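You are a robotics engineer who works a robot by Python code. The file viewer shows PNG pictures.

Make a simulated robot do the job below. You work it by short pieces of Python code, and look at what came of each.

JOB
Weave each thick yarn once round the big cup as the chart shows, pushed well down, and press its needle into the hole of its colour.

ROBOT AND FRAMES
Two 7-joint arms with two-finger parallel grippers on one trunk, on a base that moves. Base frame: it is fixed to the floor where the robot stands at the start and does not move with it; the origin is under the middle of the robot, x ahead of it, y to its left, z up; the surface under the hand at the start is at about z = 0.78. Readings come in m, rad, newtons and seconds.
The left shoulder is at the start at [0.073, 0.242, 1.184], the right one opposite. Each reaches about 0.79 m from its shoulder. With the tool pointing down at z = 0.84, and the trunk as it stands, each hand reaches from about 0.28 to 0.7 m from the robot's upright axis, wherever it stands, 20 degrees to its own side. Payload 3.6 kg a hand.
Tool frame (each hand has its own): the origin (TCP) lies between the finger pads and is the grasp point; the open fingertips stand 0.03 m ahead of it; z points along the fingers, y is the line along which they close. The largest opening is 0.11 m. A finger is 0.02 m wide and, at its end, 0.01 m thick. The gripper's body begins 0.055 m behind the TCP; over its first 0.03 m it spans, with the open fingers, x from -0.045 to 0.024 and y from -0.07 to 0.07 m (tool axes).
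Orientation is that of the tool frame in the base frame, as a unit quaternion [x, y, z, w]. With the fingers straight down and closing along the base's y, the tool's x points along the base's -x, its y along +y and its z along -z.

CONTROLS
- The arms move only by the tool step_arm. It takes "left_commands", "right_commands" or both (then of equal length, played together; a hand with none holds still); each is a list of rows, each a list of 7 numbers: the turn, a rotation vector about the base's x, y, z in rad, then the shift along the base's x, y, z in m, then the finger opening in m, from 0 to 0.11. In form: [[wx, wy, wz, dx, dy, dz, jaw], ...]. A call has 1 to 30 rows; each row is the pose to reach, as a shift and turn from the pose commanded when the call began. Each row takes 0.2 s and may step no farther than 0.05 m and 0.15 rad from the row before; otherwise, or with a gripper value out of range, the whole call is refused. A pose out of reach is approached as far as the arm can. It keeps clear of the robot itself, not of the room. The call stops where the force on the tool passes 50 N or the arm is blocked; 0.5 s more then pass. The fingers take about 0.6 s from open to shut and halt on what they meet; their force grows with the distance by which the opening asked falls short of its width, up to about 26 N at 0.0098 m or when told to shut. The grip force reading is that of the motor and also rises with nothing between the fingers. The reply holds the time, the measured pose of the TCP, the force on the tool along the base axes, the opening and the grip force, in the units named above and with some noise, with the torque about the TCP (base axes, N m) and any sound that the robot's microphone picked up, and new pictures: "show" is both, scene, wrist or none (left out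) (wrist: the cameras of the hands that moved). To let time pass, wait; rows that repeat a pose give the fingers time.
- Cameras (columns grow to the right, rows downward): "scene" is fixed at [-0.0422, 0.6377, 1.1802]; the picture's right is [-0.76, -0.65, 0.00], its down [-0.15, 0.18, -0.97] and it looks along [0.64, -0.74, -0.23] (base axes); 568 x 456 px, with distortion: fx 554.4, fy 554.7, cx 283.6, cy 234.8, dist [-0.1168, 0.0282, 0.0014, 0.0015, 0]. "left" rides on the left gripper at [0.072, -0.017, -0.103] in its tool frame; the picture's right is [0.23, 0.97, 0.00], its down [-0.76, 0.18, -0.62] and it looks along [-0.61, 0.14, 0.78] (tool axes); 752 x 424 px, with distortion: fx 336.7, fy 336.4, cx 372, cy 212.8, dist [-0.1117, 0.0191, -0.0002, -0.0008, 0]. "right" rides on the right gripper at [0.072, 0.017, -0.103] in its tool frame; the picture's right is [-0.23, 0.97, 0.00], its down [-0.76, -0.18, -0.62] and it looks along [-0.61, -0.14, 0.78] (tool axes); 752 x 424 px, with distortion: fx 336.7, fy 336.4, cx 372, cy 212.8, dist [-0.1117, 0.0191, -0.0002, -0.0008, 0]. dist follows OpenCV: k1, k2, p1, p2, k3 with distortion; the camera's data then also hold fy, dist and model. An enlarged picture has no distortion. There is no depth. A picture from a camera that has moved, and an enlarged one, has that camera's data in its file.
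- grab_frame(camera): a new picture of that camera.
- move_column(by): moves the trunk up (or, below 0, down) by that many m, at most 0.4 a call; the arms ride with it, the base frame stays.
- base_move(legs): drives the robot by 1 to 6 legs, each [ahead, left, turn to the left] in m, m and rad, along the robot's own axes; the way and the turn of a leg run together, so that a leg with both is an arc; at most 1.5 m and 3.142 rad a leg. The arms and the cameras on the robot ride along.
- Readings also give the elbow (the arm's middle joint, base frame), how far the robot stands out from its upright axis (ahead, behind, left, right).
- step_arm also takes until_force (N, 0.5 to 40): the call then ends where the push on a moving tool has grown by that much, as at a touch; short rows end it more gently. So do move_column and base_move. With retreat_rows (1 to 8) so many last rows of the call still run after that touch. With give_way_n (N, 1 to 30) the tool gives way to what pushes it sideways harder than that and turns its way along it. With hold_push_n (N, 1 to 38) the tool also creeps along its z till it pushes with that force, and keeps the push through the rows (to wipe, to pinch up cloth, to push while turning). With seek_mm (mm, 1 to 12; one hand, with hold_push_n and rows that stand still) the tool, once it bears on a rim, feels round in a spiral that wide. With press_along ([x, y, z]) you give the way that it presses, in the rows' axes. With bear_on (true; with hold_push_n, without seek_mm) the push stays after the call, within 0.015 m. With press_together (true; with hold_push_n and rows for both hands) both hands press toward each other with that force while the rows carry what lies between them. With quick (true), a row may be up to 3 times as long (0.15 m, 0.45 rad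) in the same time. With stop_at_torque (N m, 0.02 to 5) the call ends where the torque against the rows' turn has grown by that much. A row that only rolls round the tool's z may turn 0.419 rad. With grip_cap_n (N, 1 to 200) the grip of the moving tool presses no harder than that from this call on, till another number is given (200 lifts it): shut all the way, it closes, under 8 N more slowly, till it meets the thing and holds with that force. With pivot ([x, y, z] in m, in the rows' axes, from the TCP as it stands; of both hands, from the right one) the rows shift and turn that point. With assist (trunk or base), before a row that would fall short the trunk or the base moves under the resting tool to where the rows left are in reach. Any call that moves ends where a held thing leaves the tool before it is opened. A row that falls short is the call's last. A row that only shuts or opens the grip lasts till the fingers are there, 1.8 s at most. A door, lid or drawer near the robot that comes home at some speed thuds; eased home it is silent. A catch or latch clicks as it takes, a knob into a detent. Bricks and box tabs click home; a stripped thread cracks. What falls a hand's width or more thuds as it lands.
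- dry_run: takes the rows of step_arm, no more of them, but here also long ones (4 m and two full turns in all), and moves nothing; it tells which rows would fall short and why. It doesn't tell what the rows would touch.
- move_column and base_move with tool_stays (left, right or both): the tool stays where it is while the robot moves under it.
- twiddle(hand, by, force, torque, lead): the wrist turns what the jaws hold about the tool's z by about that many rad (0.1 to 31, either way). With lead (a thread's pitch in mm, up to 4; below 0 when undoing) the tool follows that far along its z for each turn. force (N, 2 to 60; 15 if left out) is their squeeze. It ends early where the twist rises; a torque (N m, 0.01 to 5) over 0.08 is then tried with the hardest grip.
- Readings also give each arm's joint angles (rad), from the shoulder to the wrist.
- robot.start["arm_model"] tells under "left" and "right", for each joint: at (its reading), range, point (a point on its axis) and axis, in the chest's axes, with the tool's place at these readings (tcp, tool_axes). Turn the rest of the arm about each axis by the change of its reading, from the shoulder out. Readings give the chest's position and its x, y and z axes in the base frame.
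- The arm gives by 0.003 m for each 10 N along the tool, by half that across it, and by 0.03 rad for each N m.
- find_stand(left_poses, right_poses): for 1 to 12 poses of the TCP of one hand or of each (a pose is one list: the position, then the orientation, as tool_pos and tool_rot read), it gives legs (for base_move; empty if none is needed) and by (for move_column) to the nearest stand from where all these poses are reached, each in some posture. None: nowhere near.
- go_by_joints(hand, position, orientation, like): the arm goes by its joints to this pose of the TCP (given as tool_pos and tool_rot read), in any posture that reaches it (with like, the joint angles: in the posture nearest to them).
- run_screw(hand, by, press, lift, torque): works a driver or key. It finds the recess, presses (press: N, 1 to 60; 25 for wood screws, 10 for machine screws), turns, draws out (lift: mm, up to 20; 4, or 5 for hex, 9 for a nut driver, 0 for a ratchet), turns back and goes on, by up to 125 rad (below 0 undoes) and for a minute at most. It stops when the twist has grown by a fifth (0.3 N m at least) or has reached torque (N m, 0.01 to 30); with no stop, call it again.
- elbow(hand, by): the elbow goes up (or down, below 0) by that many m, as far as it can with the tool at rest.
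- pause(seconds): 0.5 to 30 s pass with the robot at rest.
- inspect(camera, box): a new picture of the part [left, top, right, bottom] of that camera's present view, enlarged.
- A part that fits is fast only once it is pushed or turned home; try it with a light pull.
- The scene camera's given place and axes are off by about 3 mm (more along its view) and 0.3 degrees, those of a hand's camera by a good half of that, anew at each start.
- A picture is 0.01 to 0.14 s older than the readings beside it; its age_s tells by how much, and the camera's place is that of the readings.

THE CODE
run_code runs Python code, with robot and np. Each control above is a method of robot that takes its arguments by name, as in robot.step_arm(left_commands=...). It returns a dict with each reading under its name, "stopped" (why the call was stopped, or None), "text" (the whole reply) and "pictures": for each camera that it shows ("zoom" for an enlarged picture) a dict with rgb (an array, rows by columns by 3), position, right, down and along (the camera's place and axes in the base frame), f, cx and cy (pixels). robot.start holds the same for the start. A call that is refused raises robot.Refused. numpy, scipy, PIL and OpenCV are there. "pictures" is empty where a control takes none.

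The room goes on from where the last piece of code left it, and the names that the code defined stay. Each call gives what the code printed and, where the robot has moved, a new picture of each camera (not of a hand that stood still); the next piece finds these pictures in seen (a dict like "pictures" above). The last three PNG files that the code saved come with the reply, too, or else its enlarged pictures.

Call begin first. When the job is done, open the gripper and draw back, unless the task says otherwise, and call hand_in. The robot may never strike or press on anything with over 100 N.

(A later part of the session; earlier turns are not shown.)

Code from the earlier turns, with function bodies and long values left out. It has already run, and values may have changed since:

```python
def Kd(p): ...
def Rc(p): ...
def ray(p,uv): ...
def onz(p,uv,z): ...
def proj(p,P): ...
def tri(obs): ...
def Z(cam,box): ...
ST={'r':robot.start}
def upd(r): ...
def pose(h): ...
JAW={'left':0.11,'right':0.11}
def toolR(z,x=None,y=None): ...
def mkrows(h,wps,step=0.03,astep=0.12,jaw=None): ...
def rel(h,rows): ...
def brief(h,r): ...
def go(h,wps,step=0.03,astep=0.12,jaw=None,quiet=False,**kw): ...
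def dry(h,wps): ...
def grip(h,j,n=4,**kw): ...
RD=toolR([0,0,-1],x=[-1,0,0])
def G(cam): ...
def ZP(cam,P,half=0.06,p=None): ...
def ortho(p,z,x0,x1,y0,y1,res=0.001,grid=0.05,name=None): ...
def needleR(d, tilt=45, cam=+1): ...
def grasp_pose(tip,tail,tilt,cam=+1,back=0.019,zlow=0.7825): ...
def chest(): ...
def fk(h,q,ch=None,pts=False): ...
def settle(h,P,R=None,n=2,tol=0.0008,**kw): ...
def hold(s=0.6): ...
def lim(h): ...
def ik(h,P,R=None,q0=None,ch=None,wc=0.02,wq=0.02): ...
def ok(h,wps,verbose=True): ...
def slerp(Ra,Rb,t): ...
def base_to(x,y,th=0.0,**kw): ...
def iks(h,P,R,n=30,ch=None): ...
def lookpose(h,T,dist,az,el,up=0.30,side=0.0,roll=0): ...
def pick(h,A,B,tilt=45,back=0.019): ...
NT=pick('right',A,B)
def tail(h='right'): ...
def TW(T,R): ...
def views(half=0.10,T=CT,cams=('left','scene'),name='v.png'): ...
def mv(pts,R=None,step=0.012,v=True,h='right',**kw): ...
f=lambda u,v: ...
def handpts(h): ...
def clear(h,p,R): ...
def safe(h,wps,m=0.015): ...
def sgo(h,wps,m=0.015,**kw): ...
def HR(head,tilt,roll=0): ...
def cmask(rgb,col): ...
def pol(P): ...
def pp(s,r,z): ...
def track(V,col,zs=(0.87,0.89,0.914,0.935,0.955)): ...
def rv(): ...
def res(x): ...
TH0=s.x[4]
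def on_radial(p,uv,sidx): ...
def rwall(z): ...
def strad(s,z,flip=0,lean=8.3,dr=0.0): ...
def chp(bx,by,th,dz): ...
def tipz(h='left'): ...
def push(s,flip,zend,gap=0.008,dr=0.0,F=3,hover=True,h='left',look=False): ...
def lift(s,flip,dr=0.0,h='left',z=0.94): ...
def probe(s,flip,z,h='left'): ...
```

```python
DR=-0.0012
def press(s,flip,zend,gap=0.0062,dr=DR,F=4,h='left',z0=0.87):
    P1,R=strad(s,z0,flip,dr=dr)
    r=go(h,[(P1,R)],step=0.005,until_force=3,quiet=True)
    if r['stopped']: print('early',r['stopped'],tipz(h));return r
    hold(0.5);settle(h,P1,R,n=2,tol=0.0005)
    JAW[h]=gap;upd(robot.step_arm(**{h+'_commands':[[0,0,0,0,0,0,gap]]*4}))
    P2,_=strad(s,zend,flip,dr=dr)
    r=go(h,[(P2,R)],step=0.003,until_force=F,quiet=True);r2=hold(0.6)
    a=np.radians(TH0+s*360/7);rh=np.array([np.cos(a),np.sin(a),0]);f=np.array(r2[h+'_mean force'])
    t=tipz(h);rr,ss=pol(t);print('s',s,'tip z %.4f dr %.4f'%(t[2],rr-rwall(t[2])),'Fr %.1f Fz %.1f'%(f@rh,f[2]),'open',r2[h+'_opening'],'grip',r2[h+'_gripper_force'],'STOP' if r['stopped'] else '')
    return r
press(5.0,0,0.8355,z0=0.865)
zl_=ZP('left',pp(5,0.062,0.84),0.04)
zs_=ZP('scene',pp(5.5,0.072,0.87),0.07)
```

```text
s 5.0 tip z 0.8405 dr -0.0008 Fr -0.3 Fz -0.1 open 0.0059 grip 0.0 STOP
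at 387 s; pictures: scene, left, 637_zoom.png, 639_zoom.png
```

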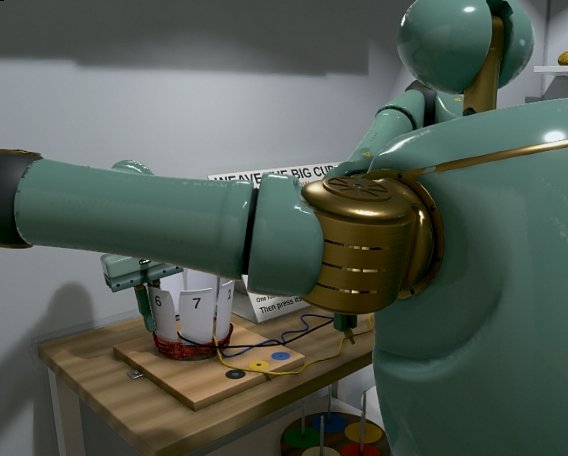

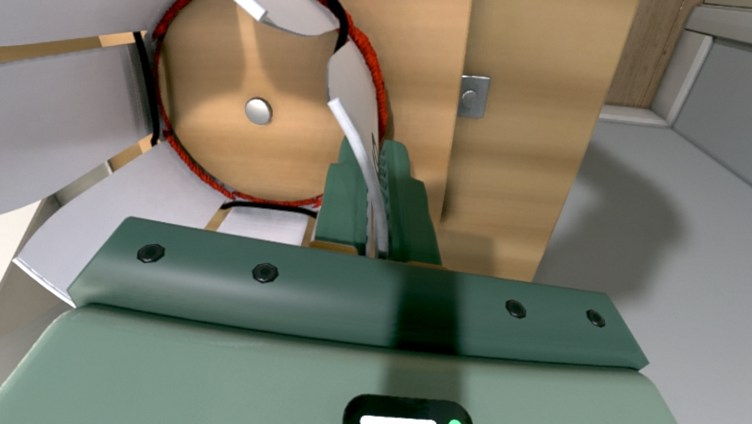

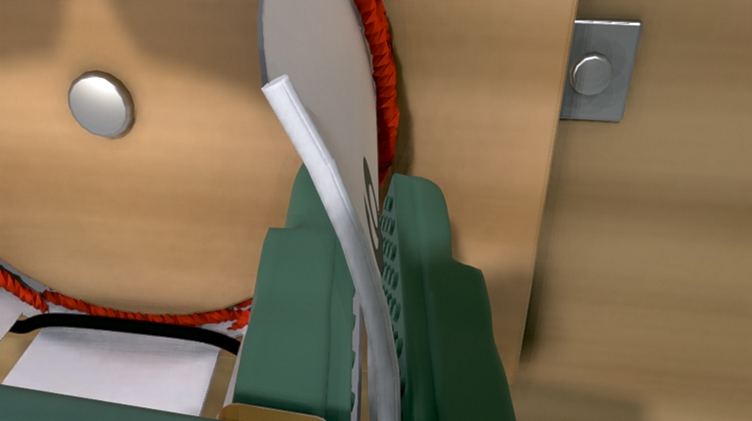

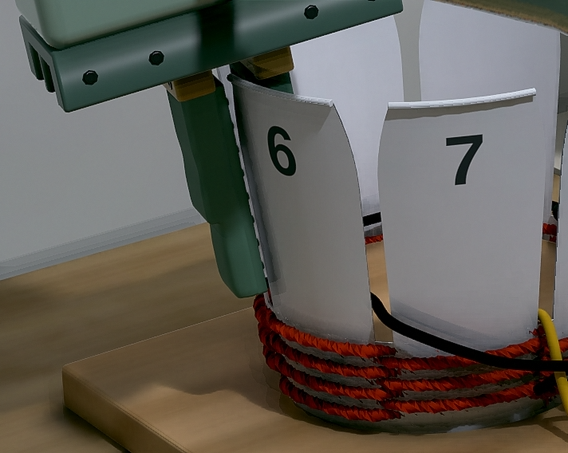

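```python
def more(s,flip,zend,dr=DR,F=4,h='left'):
    P2,R=strad(s,zend,flip,dr=dr)
    r=go(h,[(P2,R)],step=0.0015,until_force=F,quiet=True);r2=hold(0.6)
    a=np.radians(TH0+s*360/7);rh=np.array([np.cos(a),np.sin(a),0]);f=np.array(r2[h+'_mean force'])
    t=tipz(h);rr,ss=pol(t);print(' more: tip z %.4f dr %.4f'%(t[2],rr-rwall(t[2])),'Fr %.1f Fz %.1f'%(f@rh,f[2]),'open',r2[h+'_opening'],'grip',r2[h+'_gripper_force'],'STOP' if r['stopped'] else '')
    return r,f[2]
def lift(s,flip,dr=DR,h='left',z=0.935):
    t=tipz(h);P,R=strad(s,t[2]+0.004,flip,dr=dr)
    go(h,[(P,R)],step=0.004,quiet=True)
    JAW[h]=0.018;upd(robot.step_arm(**{h+'_commands':[[0,0,0,0,0,0,0.018]]*3}))
    P,R=strad(s,z,flip,dr=dr);go(h,[(P,R)],step=0.012,quiet=True)
more(5.0,0,0.8355,dr=-0.0016)
lift(5.0,0);hold(0.5)
zl_=ZP('left',pp(5,0.05,0.84),0.05)
zs_=ZP('scene',pp(5.5,0.072,0.87),0.07)
```

```text
more: tip z 0.8353 dr -0.0018 Fr 0.2 Fz 0.2 open 0.0059 grip 0.1
at 394 s; pictures: scene, left, 648_zoom.png, 650_zoom.png
```

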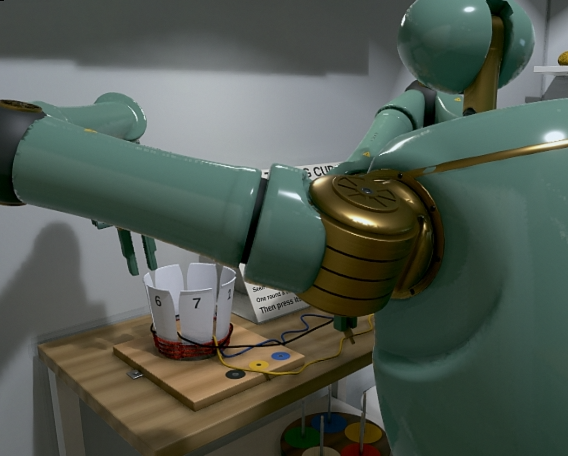

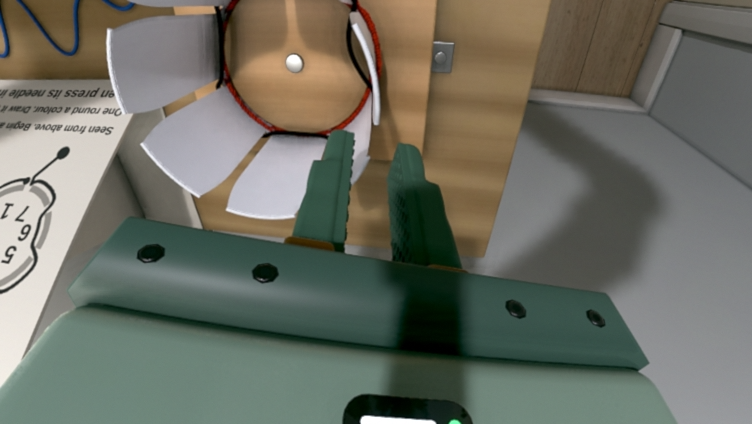

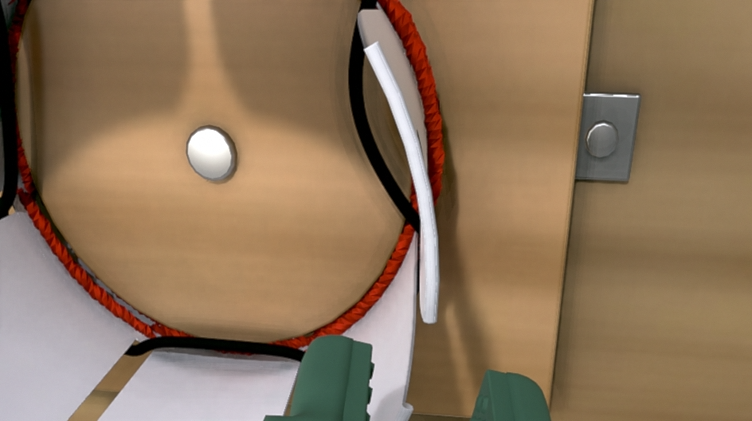

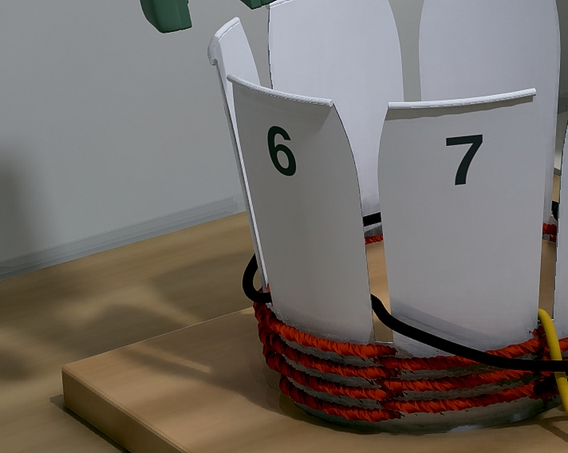

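```python
SF={0:1,1:1,2:1,3:1,4:0,5:0,6:0}
def do_push(s,zend,flip=None,dr=-0.0014,gap=0.0068,F=4,z0=0.872,h='left'):
    flip=SF[int(round(s))%7] if flip is None else flip
    P,R=strad(s,0.935,flip,dr=dr)
    sgo(h,[(P+[0,0,0.004],R)],m=0.01,jaw=0.018,step=0.02,astep=0.1,quiet=True);hold(0.5);settle(h,P,R,n=1)
    r=press(s,flip,zend,gap=gap,dr=dr,F=F,h=h,z0=z0)
    for i in range(3):
        f=np.array(ST['r'][h+'_mean force']) if h+'_mean force' in ST['r'] else np.zeros(3)
        if not r['stopped'] or f[2]>2.0 or tipz(h)[2]>z0+0.002: break
        a=np.radians(TH0+s*360/7);fr=f@np.array([np.cos(a),np.sin(a),0])
        if abs(fr)>1: dr+=0.0006*np.sign(fr)
        r,_=more(s,flip,zend,dr=dr,F=F,h=h)
    lift(s,flip,dr=dr,h=h)
for s in (4,3,2,1):
    do_push(s,0.8345)
hold(0.5)
zl_=ZP('left',pp(1,0.03,0.84),0.06)
zs_=ZP('scene',pp(5.5,0.0,0.86),0.08)
```

```text
s 4 tip z 0.8403 dr -0.0006 Fr 0.5 Fz -0.9 open 0.0064 grip 0.6 STOP
 more: tip z 0.8380 dr -0.0006 Fr 1.3 Fz -0.9 open 0.006 grip 0.7 STOP
 more: tip z 0.8375 dr -0.0006 Fr 2.2 Fz 0.8 open 0.0061 grip 0.6 STOP
 more: tip z 0.8375 dr -0.0015 Fr 1.0 Fz -0.8 open 0.006 grip 0.9 STOP
s 3 tip z 0.8370 dr -0.0008 Fr 0.1 Fz -0.4 open 0.008 grip 0.0 
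s 2 tip z 0.8339 dr -0.0021 Fr 0.2 Fz -0.5 open 0.0077 grip 0.1 
s 1 tip z 0.8358 dr -0.0021 Fr 0.0 Fz 0.0 open 0.0062 grip 0.0 
  SHORT 0.0042 0.006 t: 471.7
left_tool_pos: [0.5624, 0.0484, 0.9644]
left_tool_rot: [0.38, 0.922, 0.067, 0.03]
left_ft_force: [-0.2, 0.1, -0.7]
left_moment: [0.0, 0.0, -0.01]
left_opening: 0.0185
left_gripper_force: 0.0
left_joint angles: [2.189, 0.463, -1.607, 1.902, 2.477, -2.073, 1.499]
left_elbow: [0.5171, 0.3159,
at 472 s; pictures: scene, left, 715_zoom.png, 717_zoom.png
```

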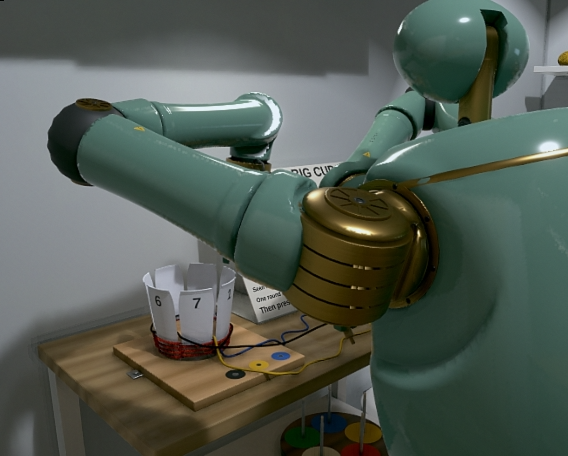

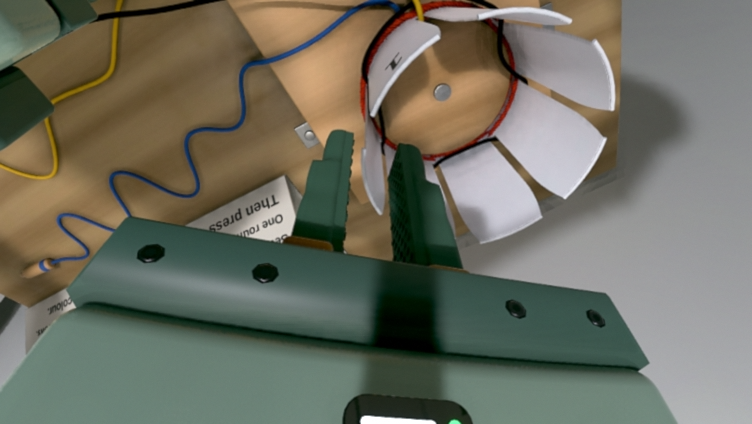

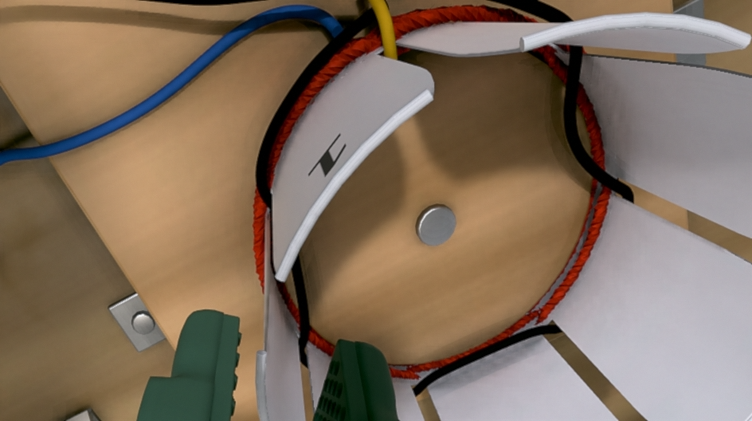

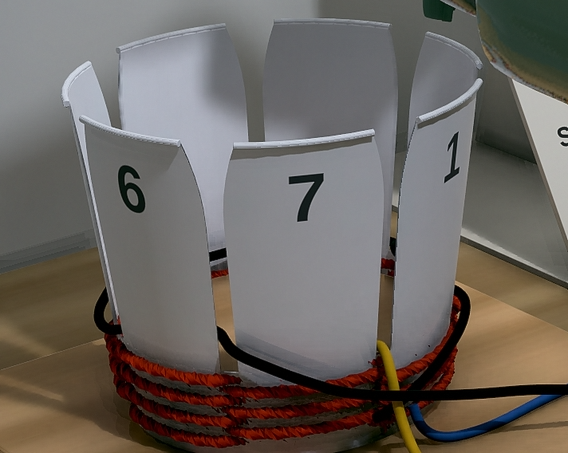

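```python
do_push(6,0.8345)
hold(0.5)
T=tail();print(T)
RV=pose('right')[1]
V=mv([[0.435,-0.06,0.84]],R=RV,step=0.004,until_force=3,v=False)
V=mv([[0.412,-0.097,0.838]],R=RV,step=0.0015,until_force=3.5,v=False)
print(ST['r']['right_mean force'])
zl_=ZP('left',pp(1,0.0,0.84),0.07)
zs_=ZP('scene',pp(5.5,0.0,0.86),0.08)
```

```text
s 6 tip z 0.8355 dr -0.0009 Fr 0.3 Fz -0.0 open 0.0063 grip 0.1 
[ 0.4399 -0.0587  0.8496]
tail [ 0.4352 -0.0595  0.8407] F [0.1, -0.4, -0.1]
stopped in row 21 (right hand): the force on the tool changed by as much as was asked; the commanded pose now lies on the row's line, as far along as the tool got
tail [ 0.4207 -0.0808  0.838 ] F [1.4, 2.1, 0.1]
[1.78, 2.75, 0.09]
at 499 s; pictures: scene, right, left, 741_zoom.png, 743_zoom.png
```

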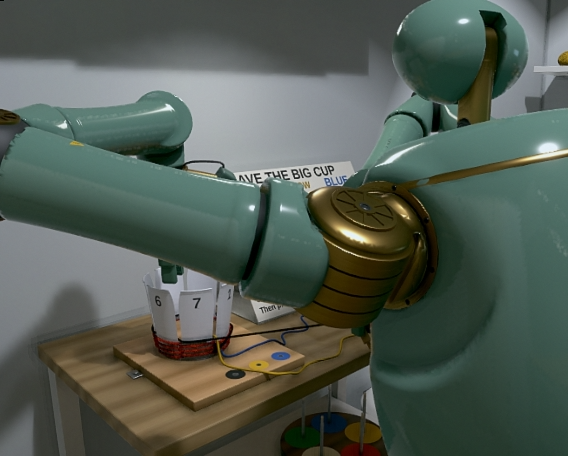

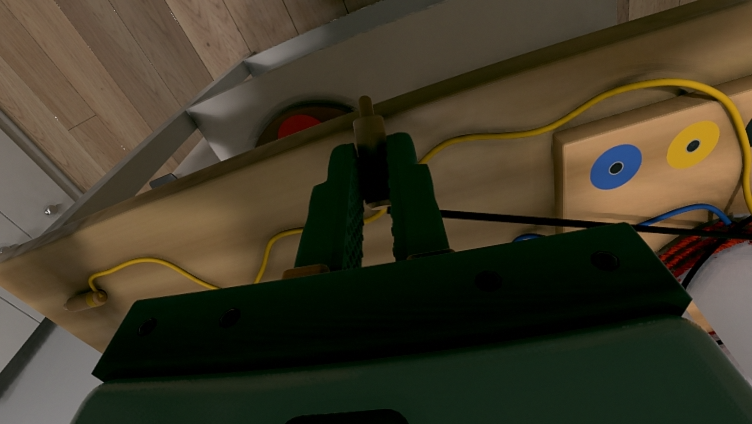

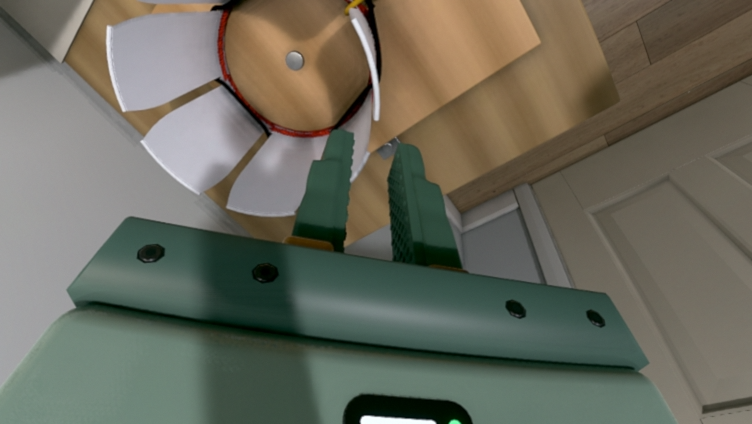

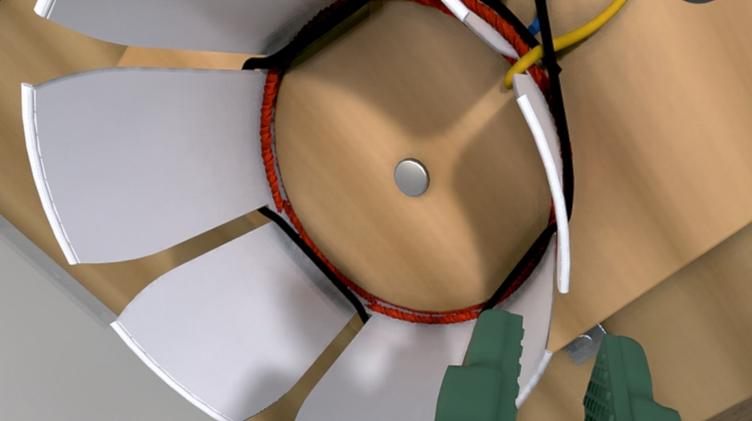

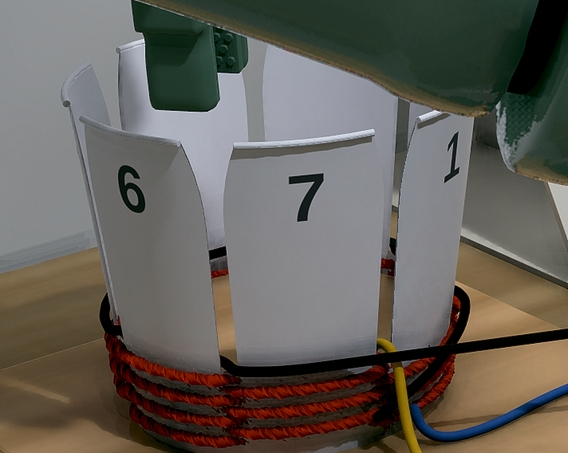

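```python
do_push(4.5,0.8345,flip=0,dr=-0.0012,gap=0.0075)
zs_=ZP('scene',pp(5.5,0.0,0.86),0.08)
do_push(2.5,0.8345,flip=1,dr=-0.0012,gap=0.0075)
hold(0.5);print(ST['r']['right_mean force'])
```

```text
s 4.5 tip z 0.8355 dr -0.0006 Fr 0.1 Fz 0.0 open 0.0063 grip 0.1 
s 2.5 tip z 0.8345 dr -0.0014 Fr 0.7 Fz 3.0 open 0.0068 grip 0.6 
[1.86, 3.01, 0.29]
at 536 s; pictures: scene, left, 760_zoom.png
```

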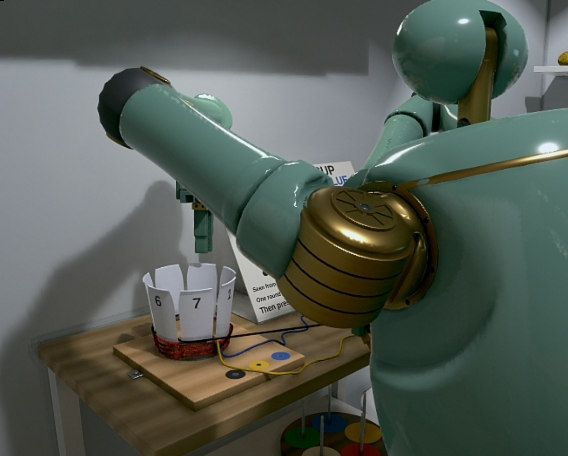

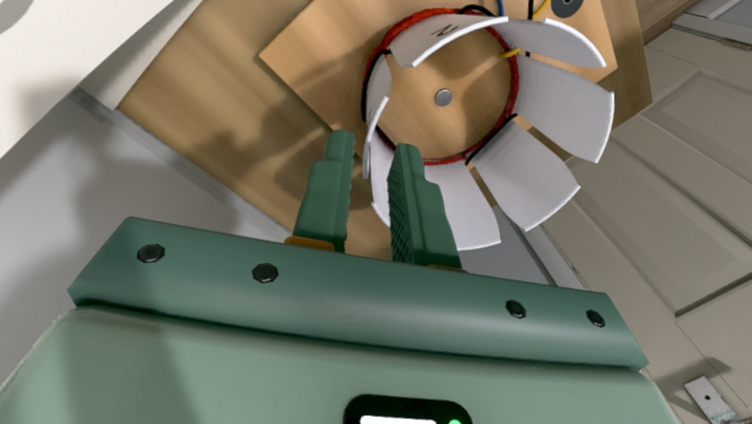

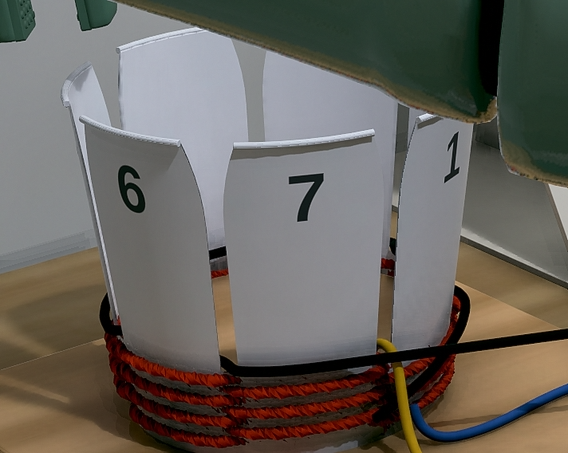

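```python
HOLE={'blk':np.array([0.4921,0.1276,0.7964]),'yel':np.array([0.4872,0.0831,0.7962]),'blue':np.array([0.4824,0.0382,0.7964])}
PV,RVL=lookpose('left',[0.52,0.12,0.82],0.34,112,32);print(PV)
p,R=pose('left')
sgo('left',[(p+[0,0,0.04],R),([0.58,0.22,1.02],RD),(PV,RVL)],jaw=0.11);hold(0.5)
RI=HR(50,45,180)
def PT(tip,R): return (np.array(tip,float)-R.apply(NT[0]),R)
wp=[TW([0.43,-0.065,0.845],RV),TW([0.41,0.0,0.87],slerp(RV,RI,0.4)),TW([0.40,0.10,0.885],RI)]
print(ok('right',wp+[TW([0.44,0.2,0.885],RI),PT(HOLE['blk']+[0,0,0.02],RI),PT(HOLE['blk']+[0,0,-0.012],RI)]))
z=ZP('left',[0.55,0.12,0.83],0.09)
```

```text
[0.4641 0.2792 0.9593]
left t 540.6 pos [0.4645 0.2792 0.9597] F [0.4, -0.3, 0.4] open 0.1098 grip 0.0 stop: None
right hand would fall short: row 2, 3, 4, 5, 6, 7, 8 (row 2: the arm would meet the robot's body; short by 0.019 m and 0.157 rad; another posture of the arm reaches the last pose; with assist the robot looks for a place from which the rows are in reach)
False
at 541 s; pictures: scene, left, 782_zoom.png
```

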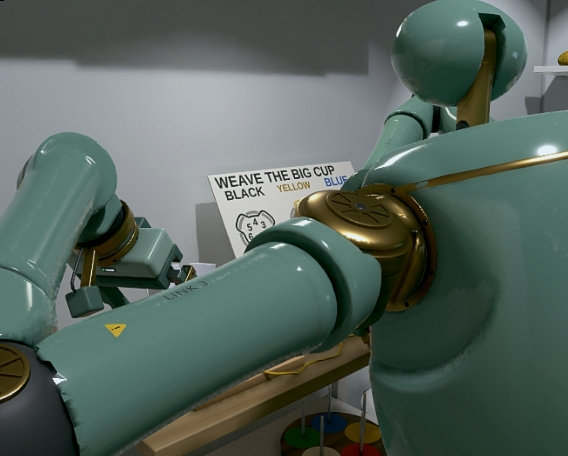

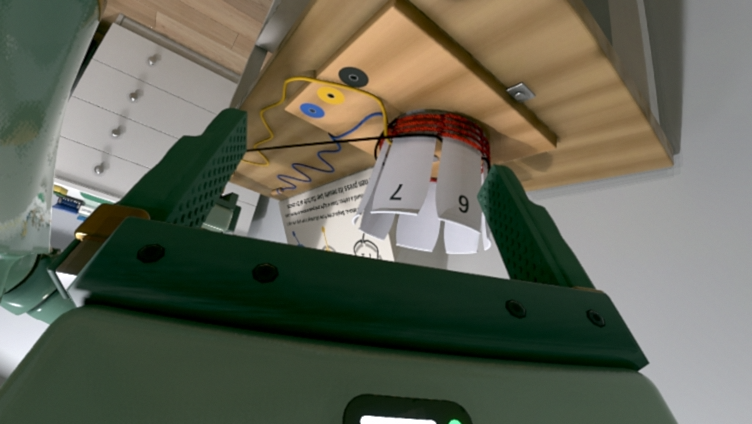

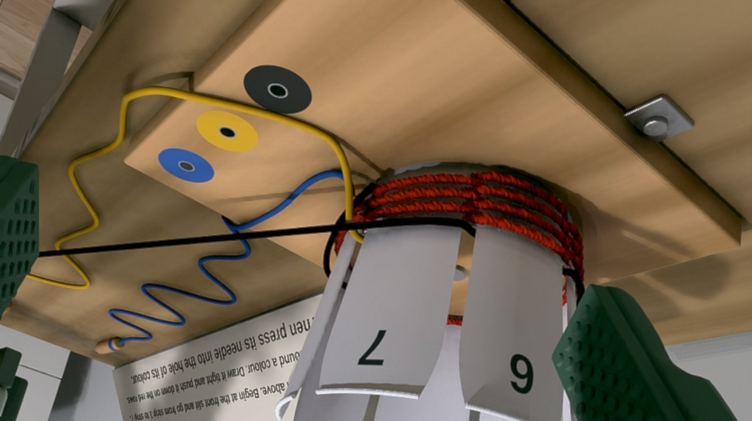

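```python
print(ST['r']['left_elbow'],ST['r']['left_joint angles'])
mv([[0.43,-0.065,0.845]],R=RV,v=False)
r=upd(robot.move_column(by=0.10,tool_stays='both'));print(r['stopped'],r['chest position'],r['left_elbow'])
r=base_to(-0.05,0.08,0.0,tool_stays='both');print(r['text'])
print(ok('right',wp+[TW([0.44,0.2,0.885],RI),PT(HOLE['blk']+[0,0,0.02],RI),PT(HOLE['blk']+[0,0,-0.012],RI)]))
```

```text
[0.2193, 0.557, 1.023] [2.257, 1.854, -1.607, 2.435, 2.571, -1.576, 0.021]
tail [ 0.4312 -0.0674  0.8454] F [0.1, 0.8, 0.1]
None [0.1312, 0.0151, 1.1554] [0.2058, 0.5623, 1.1229]
base [-0.0579, 0.0709, -0.0] None
t: 548.4
left_tool_pos: [0.4627, 0.2799, 0.9601]
left_tool_rot: [0.541, 0.779, -0.211, 0.236]
left_ft_force: [-0.1, 0.4, 0.6]
left_moment: [-0.03, 0.03, 0.01]
left_opening: 0.1098
left_gripper_force: 0.1
left_joint angles: [1.988, 1.005, -2.005, 1.808, 2.354, -0.941, -0.433]
left_elbow: [0.2143, 0.5621, 1.1864]
right_tool_pos: [0.4116, -0.0615, 0.8549]
right_tool_rot: [0.119, 0.993, -0.004, 0.0]
right_ft_force: [0.6, 0.0, -0.3]
right_moment: [0.03, 0.0, 0.02]
right_opening: 0.0125
right_gripper_force: 25.5
right_joint angles: [2.044, 0.407, -2.306, 1.826, -1.717, 1.084, -1.927]
right_elbow: [0.314, -0.2726, 1.2147]
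trunk travel left (down, up): [-0.267, 0.496]
robot x, y, heading: [-0.0579, 0.0709, -0.0]
stands out: [0.589, 0.316, 0.565, 0.417]
chest position: [0.0084, 0.0713, 1.1534]
chest axes: [[0.9838, -0.0004, -0.179], [0.0004, 1.0, -0.0003], [0.179, 0.0003, 0.9838]]
stops so far: 1, the hardest at 56 N
right hand would fall short: row 5, 6 (row 5: joint 5 at its end (1 is at the shoulder); short by 0.013 m and 0.122 rad; another posture of the arm reaches the last pose; with assist the robot looks for a place from which the rows are in reach)
False
at 548 s; pictures: scene, right
```

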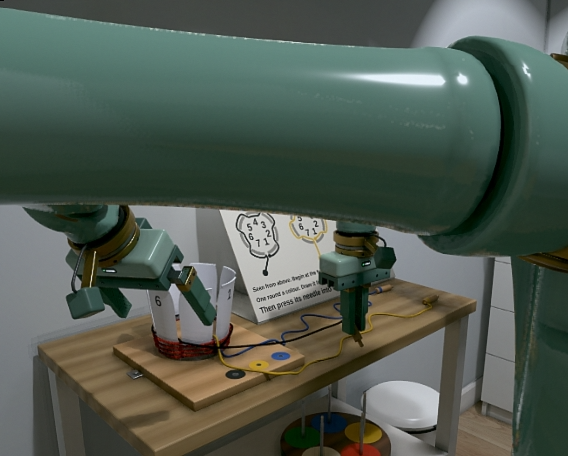

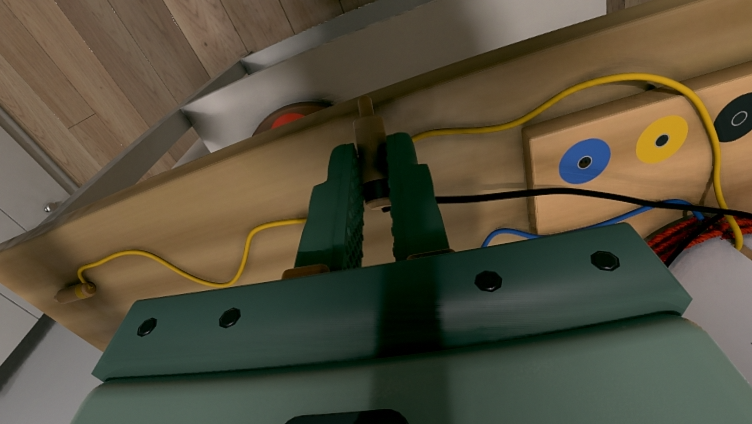

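```python
PV,RVL=lookpose('left',[0.51,0.12,0.82],0.42,125,35);print(PV)
sgo('left',[(PV,RVL)]);hold(0.5)
for head in (-20,0,20,65,80,95):
    RI=HR(head,45,180)
    wp=[TW([0.41,0.0,0.87],slerp(RV,RI,0.5)),TW([0.40,0.10,0.885],RI)]
    print(head,[ok('right',wp+w,False) for w in ([],[PT(HOLE['blk']+[0,0,0.02],RI),PT(HOLE['blk']+[0,0,-0.012],RI)],[TW([0.44,0.19,0.885],RI),PT(HOLE['blk']+[0,0,0.02],RI),PT(HOLE['blk']+[0,0,-0.012],RI)])], ik('right',*PT(HOLE['blk'],RI))[0].round(2))
```

```text
[0.3864 0.31   1.0138]
left t 549.6 pos [0.3873 0.3081 1.0135] F [-0.3, 0.2, -0.4] open 0.1098 grip 0.1 stop: None
-20 [True, True, False] [ 1.84 -0.34 -2.29  1.35 -2.49  1.53 -1.31]
0 [True, True, True] [ 1.86 -0.18 -2.27  1.58 -2.7   1.35 -1.35]
20 [True, True, True] [ 1.89 -0.03 -2.31  1.71 -2.84  1.06 -1.39]
65 [True, True, True] [ 1.81  0.26 -2.23  1.59 -2.22  0.21 -2.44]
80 [True, True, True] [ 1.95  0.07 -2.55  1.43 -2.39 -0.32 -1.95]
95 [False, False, False] [ 1.89  0.04 -2.55  1.2  -2.62 -0.68 -1.71]
at 550 s; pictures: scene, left
```

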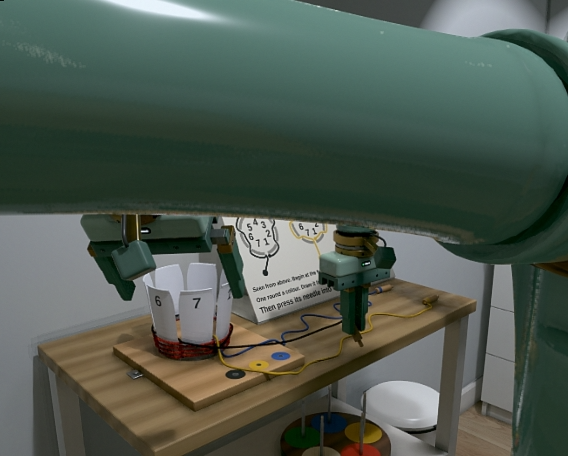

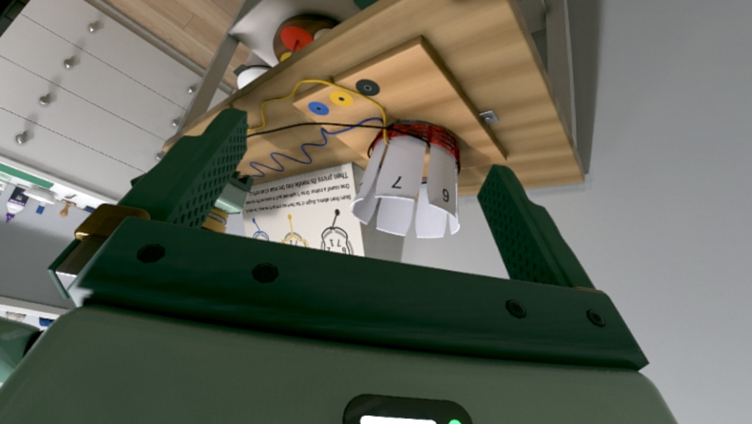

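```python
RI=HR(0,45,180)
wp=[TW([0.44,-0.03,0.89],slerp(RV,RI,0.3)),TW([0.45,0.05,0.94],slerp(RV,RI,0.7)),TW([0.46,0.13,0.95],RI)]
sgo('right',wp,step=0.01,astep=0.06);hold(0.8)
z=ZP('left',[0.51,0.12,0.85],0.11);zs_=ZP('scene',[0.53,0.12,0.84],0.1)
```

```text
right t 555.2 pos [0.4399 0.1301 0.9454] F [-0.5, 0.4, -0.3] open 0.0125 grip 26.4 stop: None
at 556 s; pictures: scene, right, 817_zoom.png, 819_zoom.png
```

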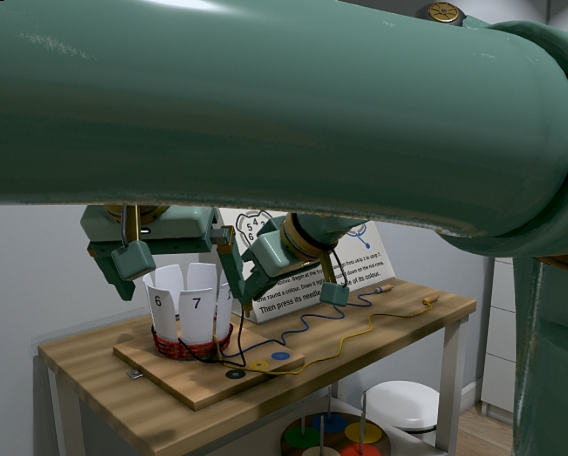

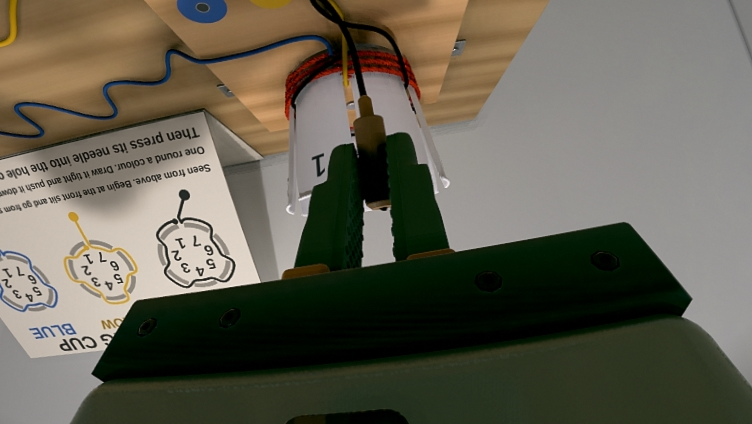

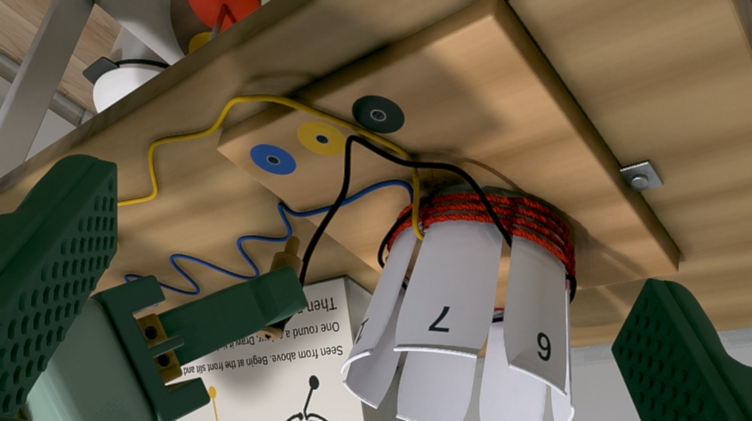

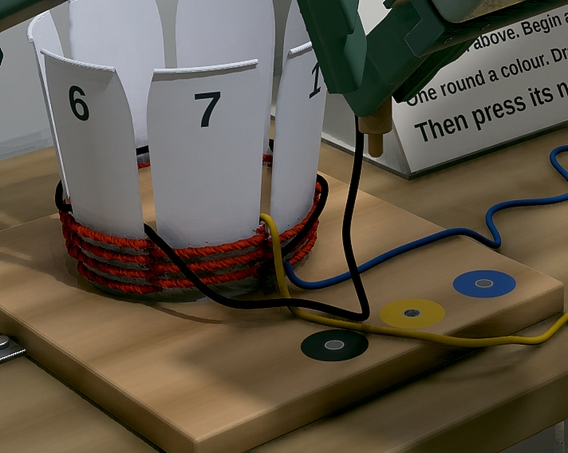

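```python
PV,RVL=lookpose('left',[0.51,0.13,0.82],0.46,100,33);print(PV)
sgo('left',[(PV,RVL)]);hold(0.5);print(ST['r']['left_elbow'])
wp=[TW([0.485,0.19,0.955],RI),TW([0.49,0.215,0.92],RI),TW([0.475,0.20,0.885],RI),PT(HOLE['blk']+[0,0,0.018],RI)]
sgo('right',wp,step=0.008,astep=0.06);hold(0.8)
za=ZP('left',HOLE['blk']+[0.01,0,0.025],0.065);zs_=ZP('scene',[0.53,0.12,0.84],0.1);zb=ZP('right',HOLE['blk']+[0,0,0.02],0.04)
```

```text
[0.4714 0.394  1.0276]
left t 557.6 pos [0.4708 0.3965 1.0283] F [-0.1, 0.3, -0.2] open 0.1098 grip 0.1 stop: None
[0.183, 0.5809, 1.1995]
right t 565.1 pos [0.4725 0.1277 0.8624] F [-0.2, -0.2, -0.5] open 0.0125 grip 25.5 stop: None
at 566 s; pictures: scene, right, left, 829_zoom.png, 831_zoom.png, 833_zoom.png
```

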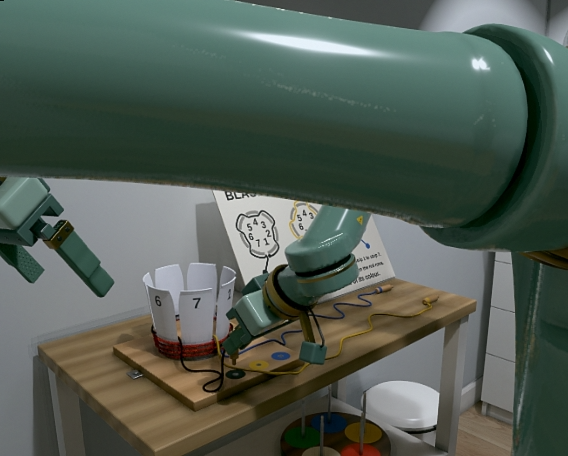

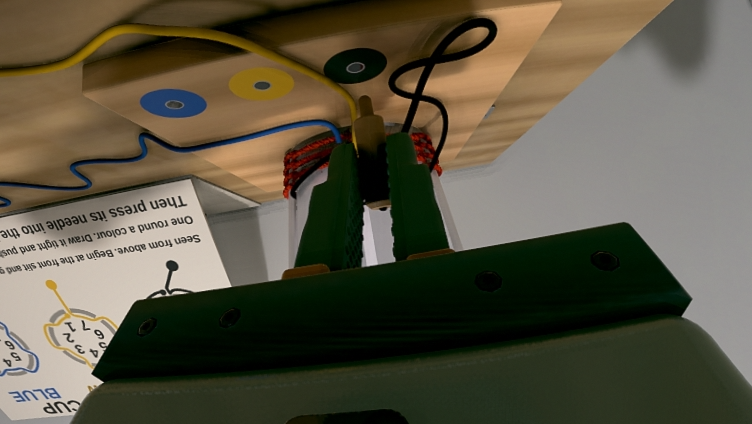

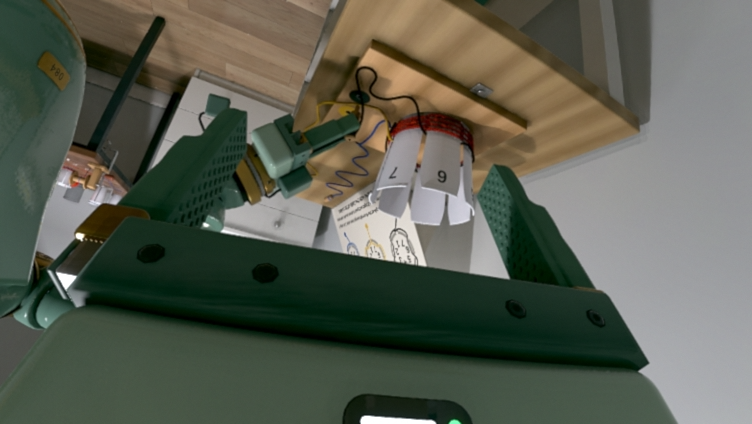

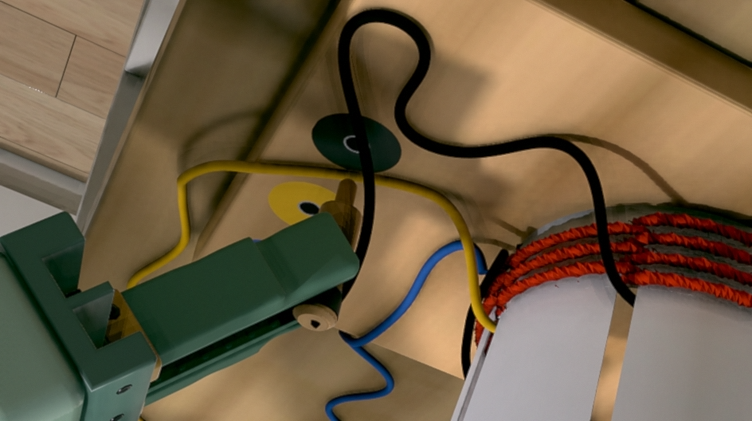

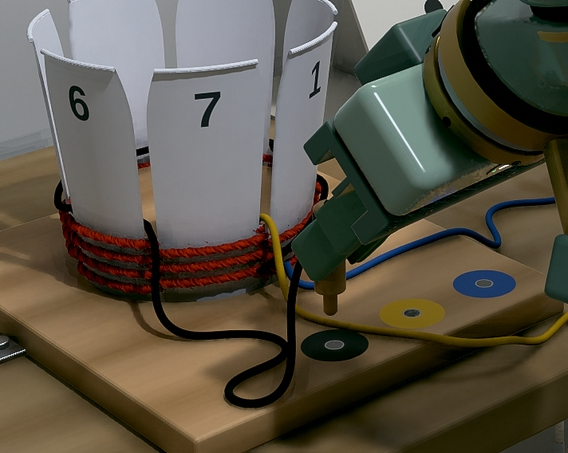

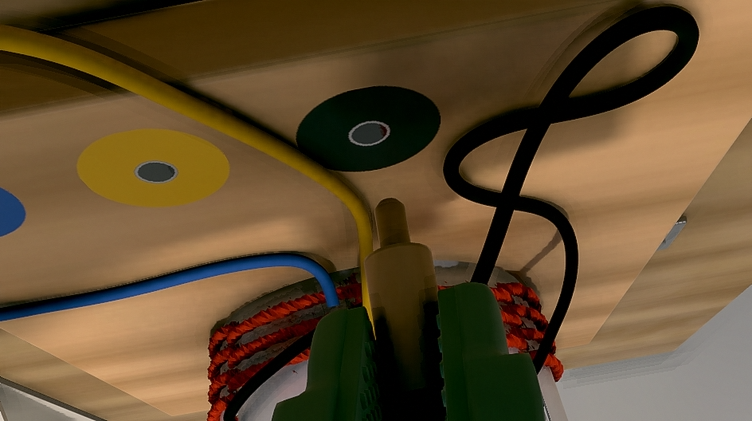

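```python
h_,e1=tri([(za,(355,142)),(zb,(369,133)),(zs_,(335,345))])
t_,e2=tri([(za,(347,183)),(zb,(389,205)),(zs_,(331,313))])
l_,e3=tri([(za,(315,322)),(zs_,(331,206))])
print(h_,e1,t_,e2,l_,e3)
print('two-cam',tri([(za,(355,142)),(zb,(369,133))]),tri([(za,(347,183)),(zb,(389,205))]))
p,R=pose('right');print('model tip',p+R.apply(NT[0]),'tail',p+R.apply(NT[1]))
```

```text
[0.4891 0.1294 0.7986] [0.001, 0.0003, 0.0012] [0.4896 0.1309 0.8146] [0.0013, 0.0002, 0.0014] [0.4904 0.1293 0.8641] [0.0013, 0.0013]
two-cam (array([0.4888, 0.1291, 0.7993]), [0.0002, 0.0002]) (array([0.4893, 0.1304, 0.8153]), [0.0005, 0.0005])
model tip [0.4928 0.1277 0.8147] tail [0.4926 0.1275 0.8673]
at 566 s; pictures: none, as the robot has not moved
```

```python
def nudge(h,d,n=3,**kw):
    rows=[[0,0,0]+[float(x*min(1,(i+1)/max(1,n-1))) for x in d]+[JAW[h]] for i in range(n)]
    return upd(robot.step_arm(**{h+'_commands':rows},**kw))
nudge('right',[-0.0005,-0.0014,-0.012],n=5,until_force=3);hold(0.6);print(pose('right')[0])
za=ZP('left',HOLE['blk']+[0.0,0,0.01],0.035);zb=ZP('right',HOLE['blk']+[0,0,0.01],0.025)
```

```text
[0.4714 0.1273 0.8514]
at 568 s; pictures: scene, right, 838_zoom.png, 840_zoom.png
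```

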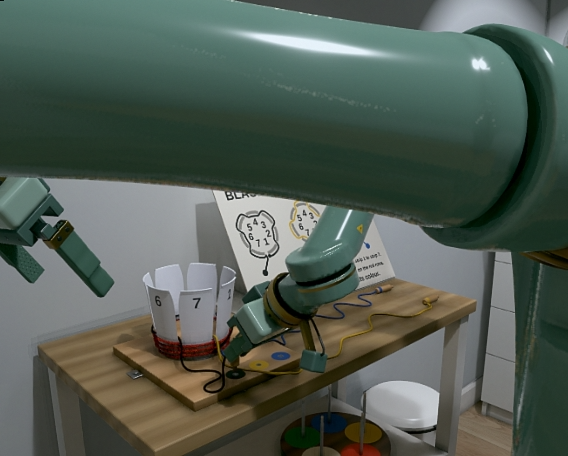

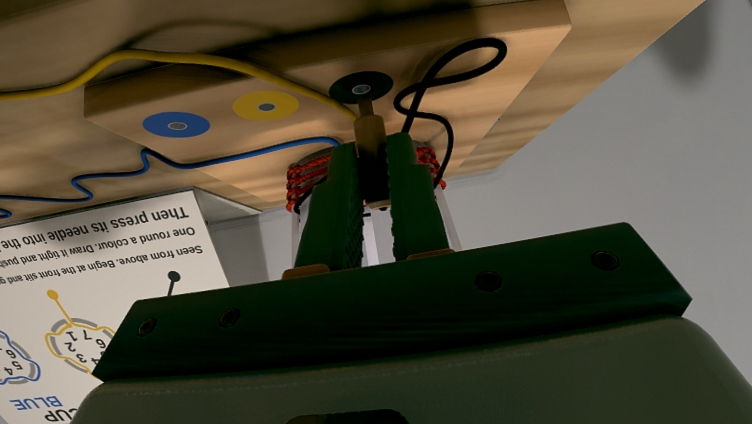

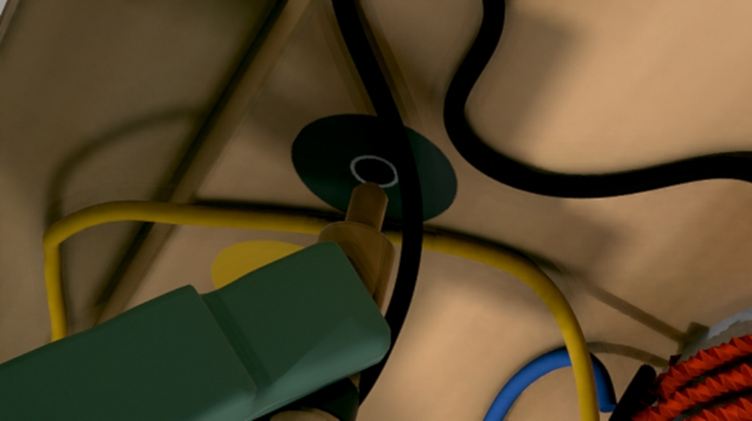

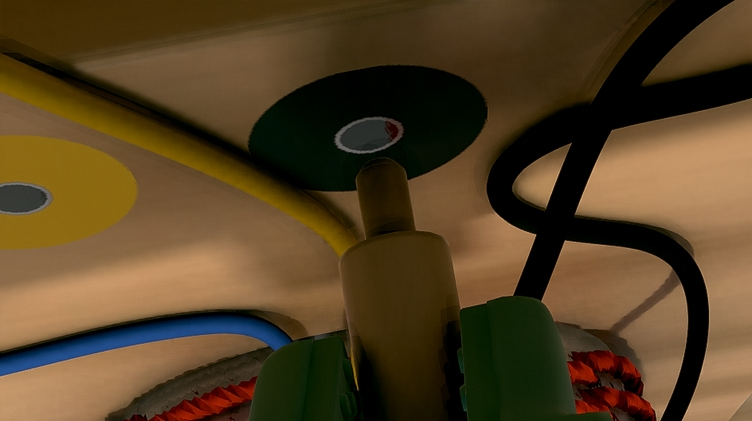

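```python
h_,_=tri([(za,(374,171)),(zb,(369,135))]);t_,_=tri([(za,(370,193)),(zb,(381,168))]);print(h_,t_,t_-h_)
d=h_-t_
nudge('right',[d[0],d[1],0],n=3);hold(0.5)
p0=pose('right')[0]
r=nudge('right',[0,0,-0.018],n=25,until_force=8);print(r['text'])
r=hold(0.6);print(pose('right')[0]-p0,r['right_mean force'])
za=ZP('left',HOLE['blk']+[0.0,0,0.01],0.035);zb=ZP('right',HOLE['blk']+[0,0,0.01],0.025)
```

```text
[0.4892 0.1281 0.7983] [0.4893 0.1287 0.803 ] [0.0001 0.0006 0.0047]
t: 574.1
left_tool_pos: [0.472, 0.3954, 1.0275]
left_tool_rot: [0.623, 0.719, -0.226, 0.208]
left_ft_force: [0.2, 0.2, -0.2]
left_moment: [-0.02, 0.0, 0.02]
left_opening: 0.1098
left_gripper_force: 0.1
left_joint angles: [2.105, 1.093, -1.983, 1.48, 2.793, -1.536, -0.742]
left_elbow: [0.1867, 0.5808, 1.1994]
right_tool_pos: [0.4719, 0.1274, 0.8354]
right_tool_rot: [0.0, 0.923, 0.0, 0.385]
right_ft_force: [0.3, -3.2, 5.2]
right_moment: [-0.13, -0.09, -0.06]
right_opening: 0.0125
right_gripper_force: 26.4
right_joint angles: [1.861, -0.209, -2.328, 1.569, -2.691, 1.312, -1.283]
right_elbow: [0.3277, -0.0852, 1.1677]
right joints allow a turn about the tool's z of: [4.363, -1.92]
trunk travel left (down, up): [-0.267, 0.496]
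robot x, y, heading: [-0.0578, 0.0709, -0.0]
stands out: [0.598, 0.316, 0.574, 0.305]
chest position: [0.0077, 0.0721, 1.1554]
chest axes: [[0.9842, -0.0005, -0.1768], [0.0005, 1.0, 0.0001], [0.1768, -0.0002, 0.9842]]
heard: snap
stops so far: 1, the hardest at 56 N
[-0.0001 -0.0007 -0.0149] [0.05, -3.39, 5.08]
at 575 s; pictures: scene, right, 847_zoom.png, 849_zoom.png
```

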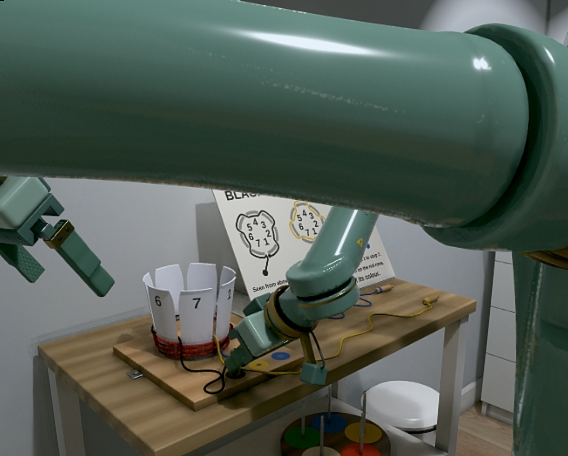

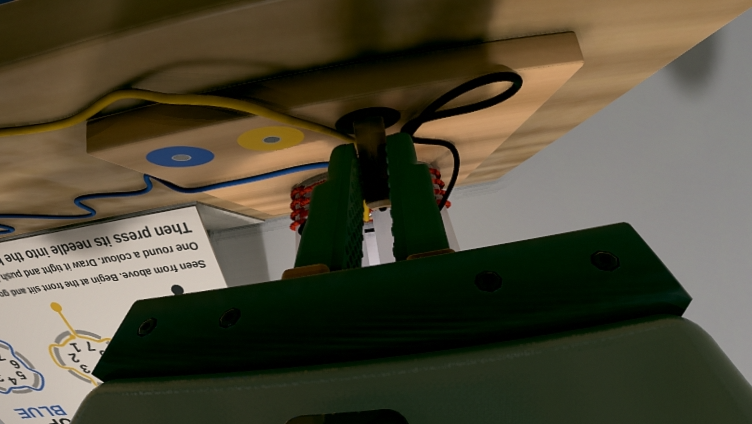

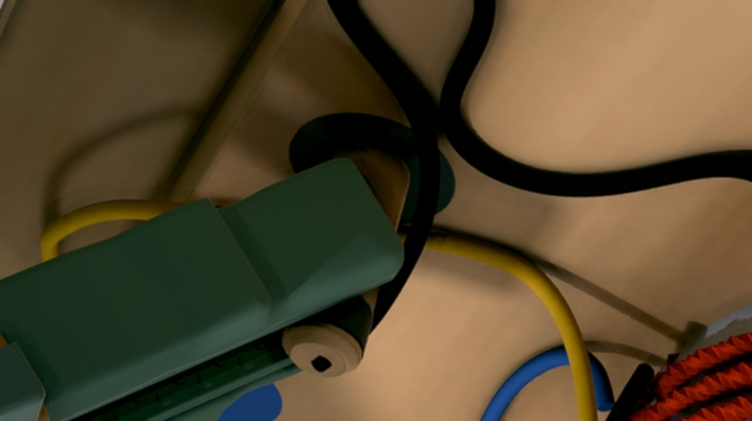

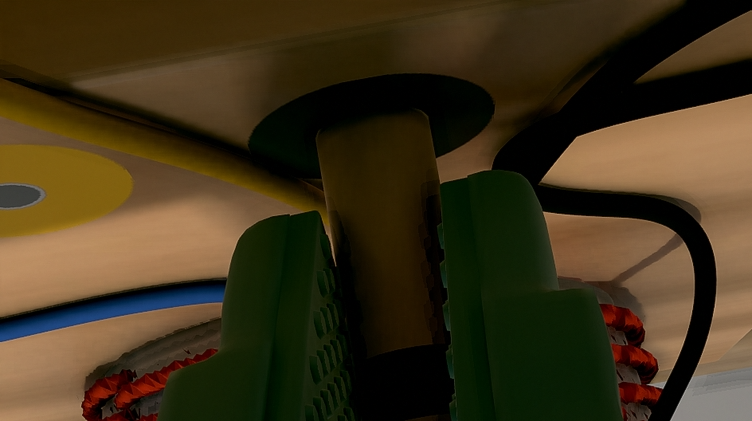

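```python
p0=pose('right')[0]
r=nudge('right',[0,-0.0005,-0.003],n=8,until_force=7);r=hold(0.6);print(pose('right')[0]-p0,r['right_mean force'])
r=nudge('right',[0,0,0.0005],n=3);r=hold(0.6);print(pose('right')[0]-p0,r['right_mean force'])
for i in range(8):
    if r['right_mean force'][2]<-1.5: break
    r=nudge('right',[0,0,0.0007],n=3);r=hold(0.6);print(pose('right')[0]-p0,r['right_mean force'],'heard' in r['text'])
```

```text
[0.0002 0.     0.0001] [0.85, -2.55, 1.93]
[0.0002 0.     0.0001] [1.28, -2.52, 2.12]
[0.0001 0.     0.    ] [0.51, -2.57, -0.25] False
[0.0002 0.     0.    ] [1.12, -2.4, -2.42] False
at 581 s; pictures: scene
```

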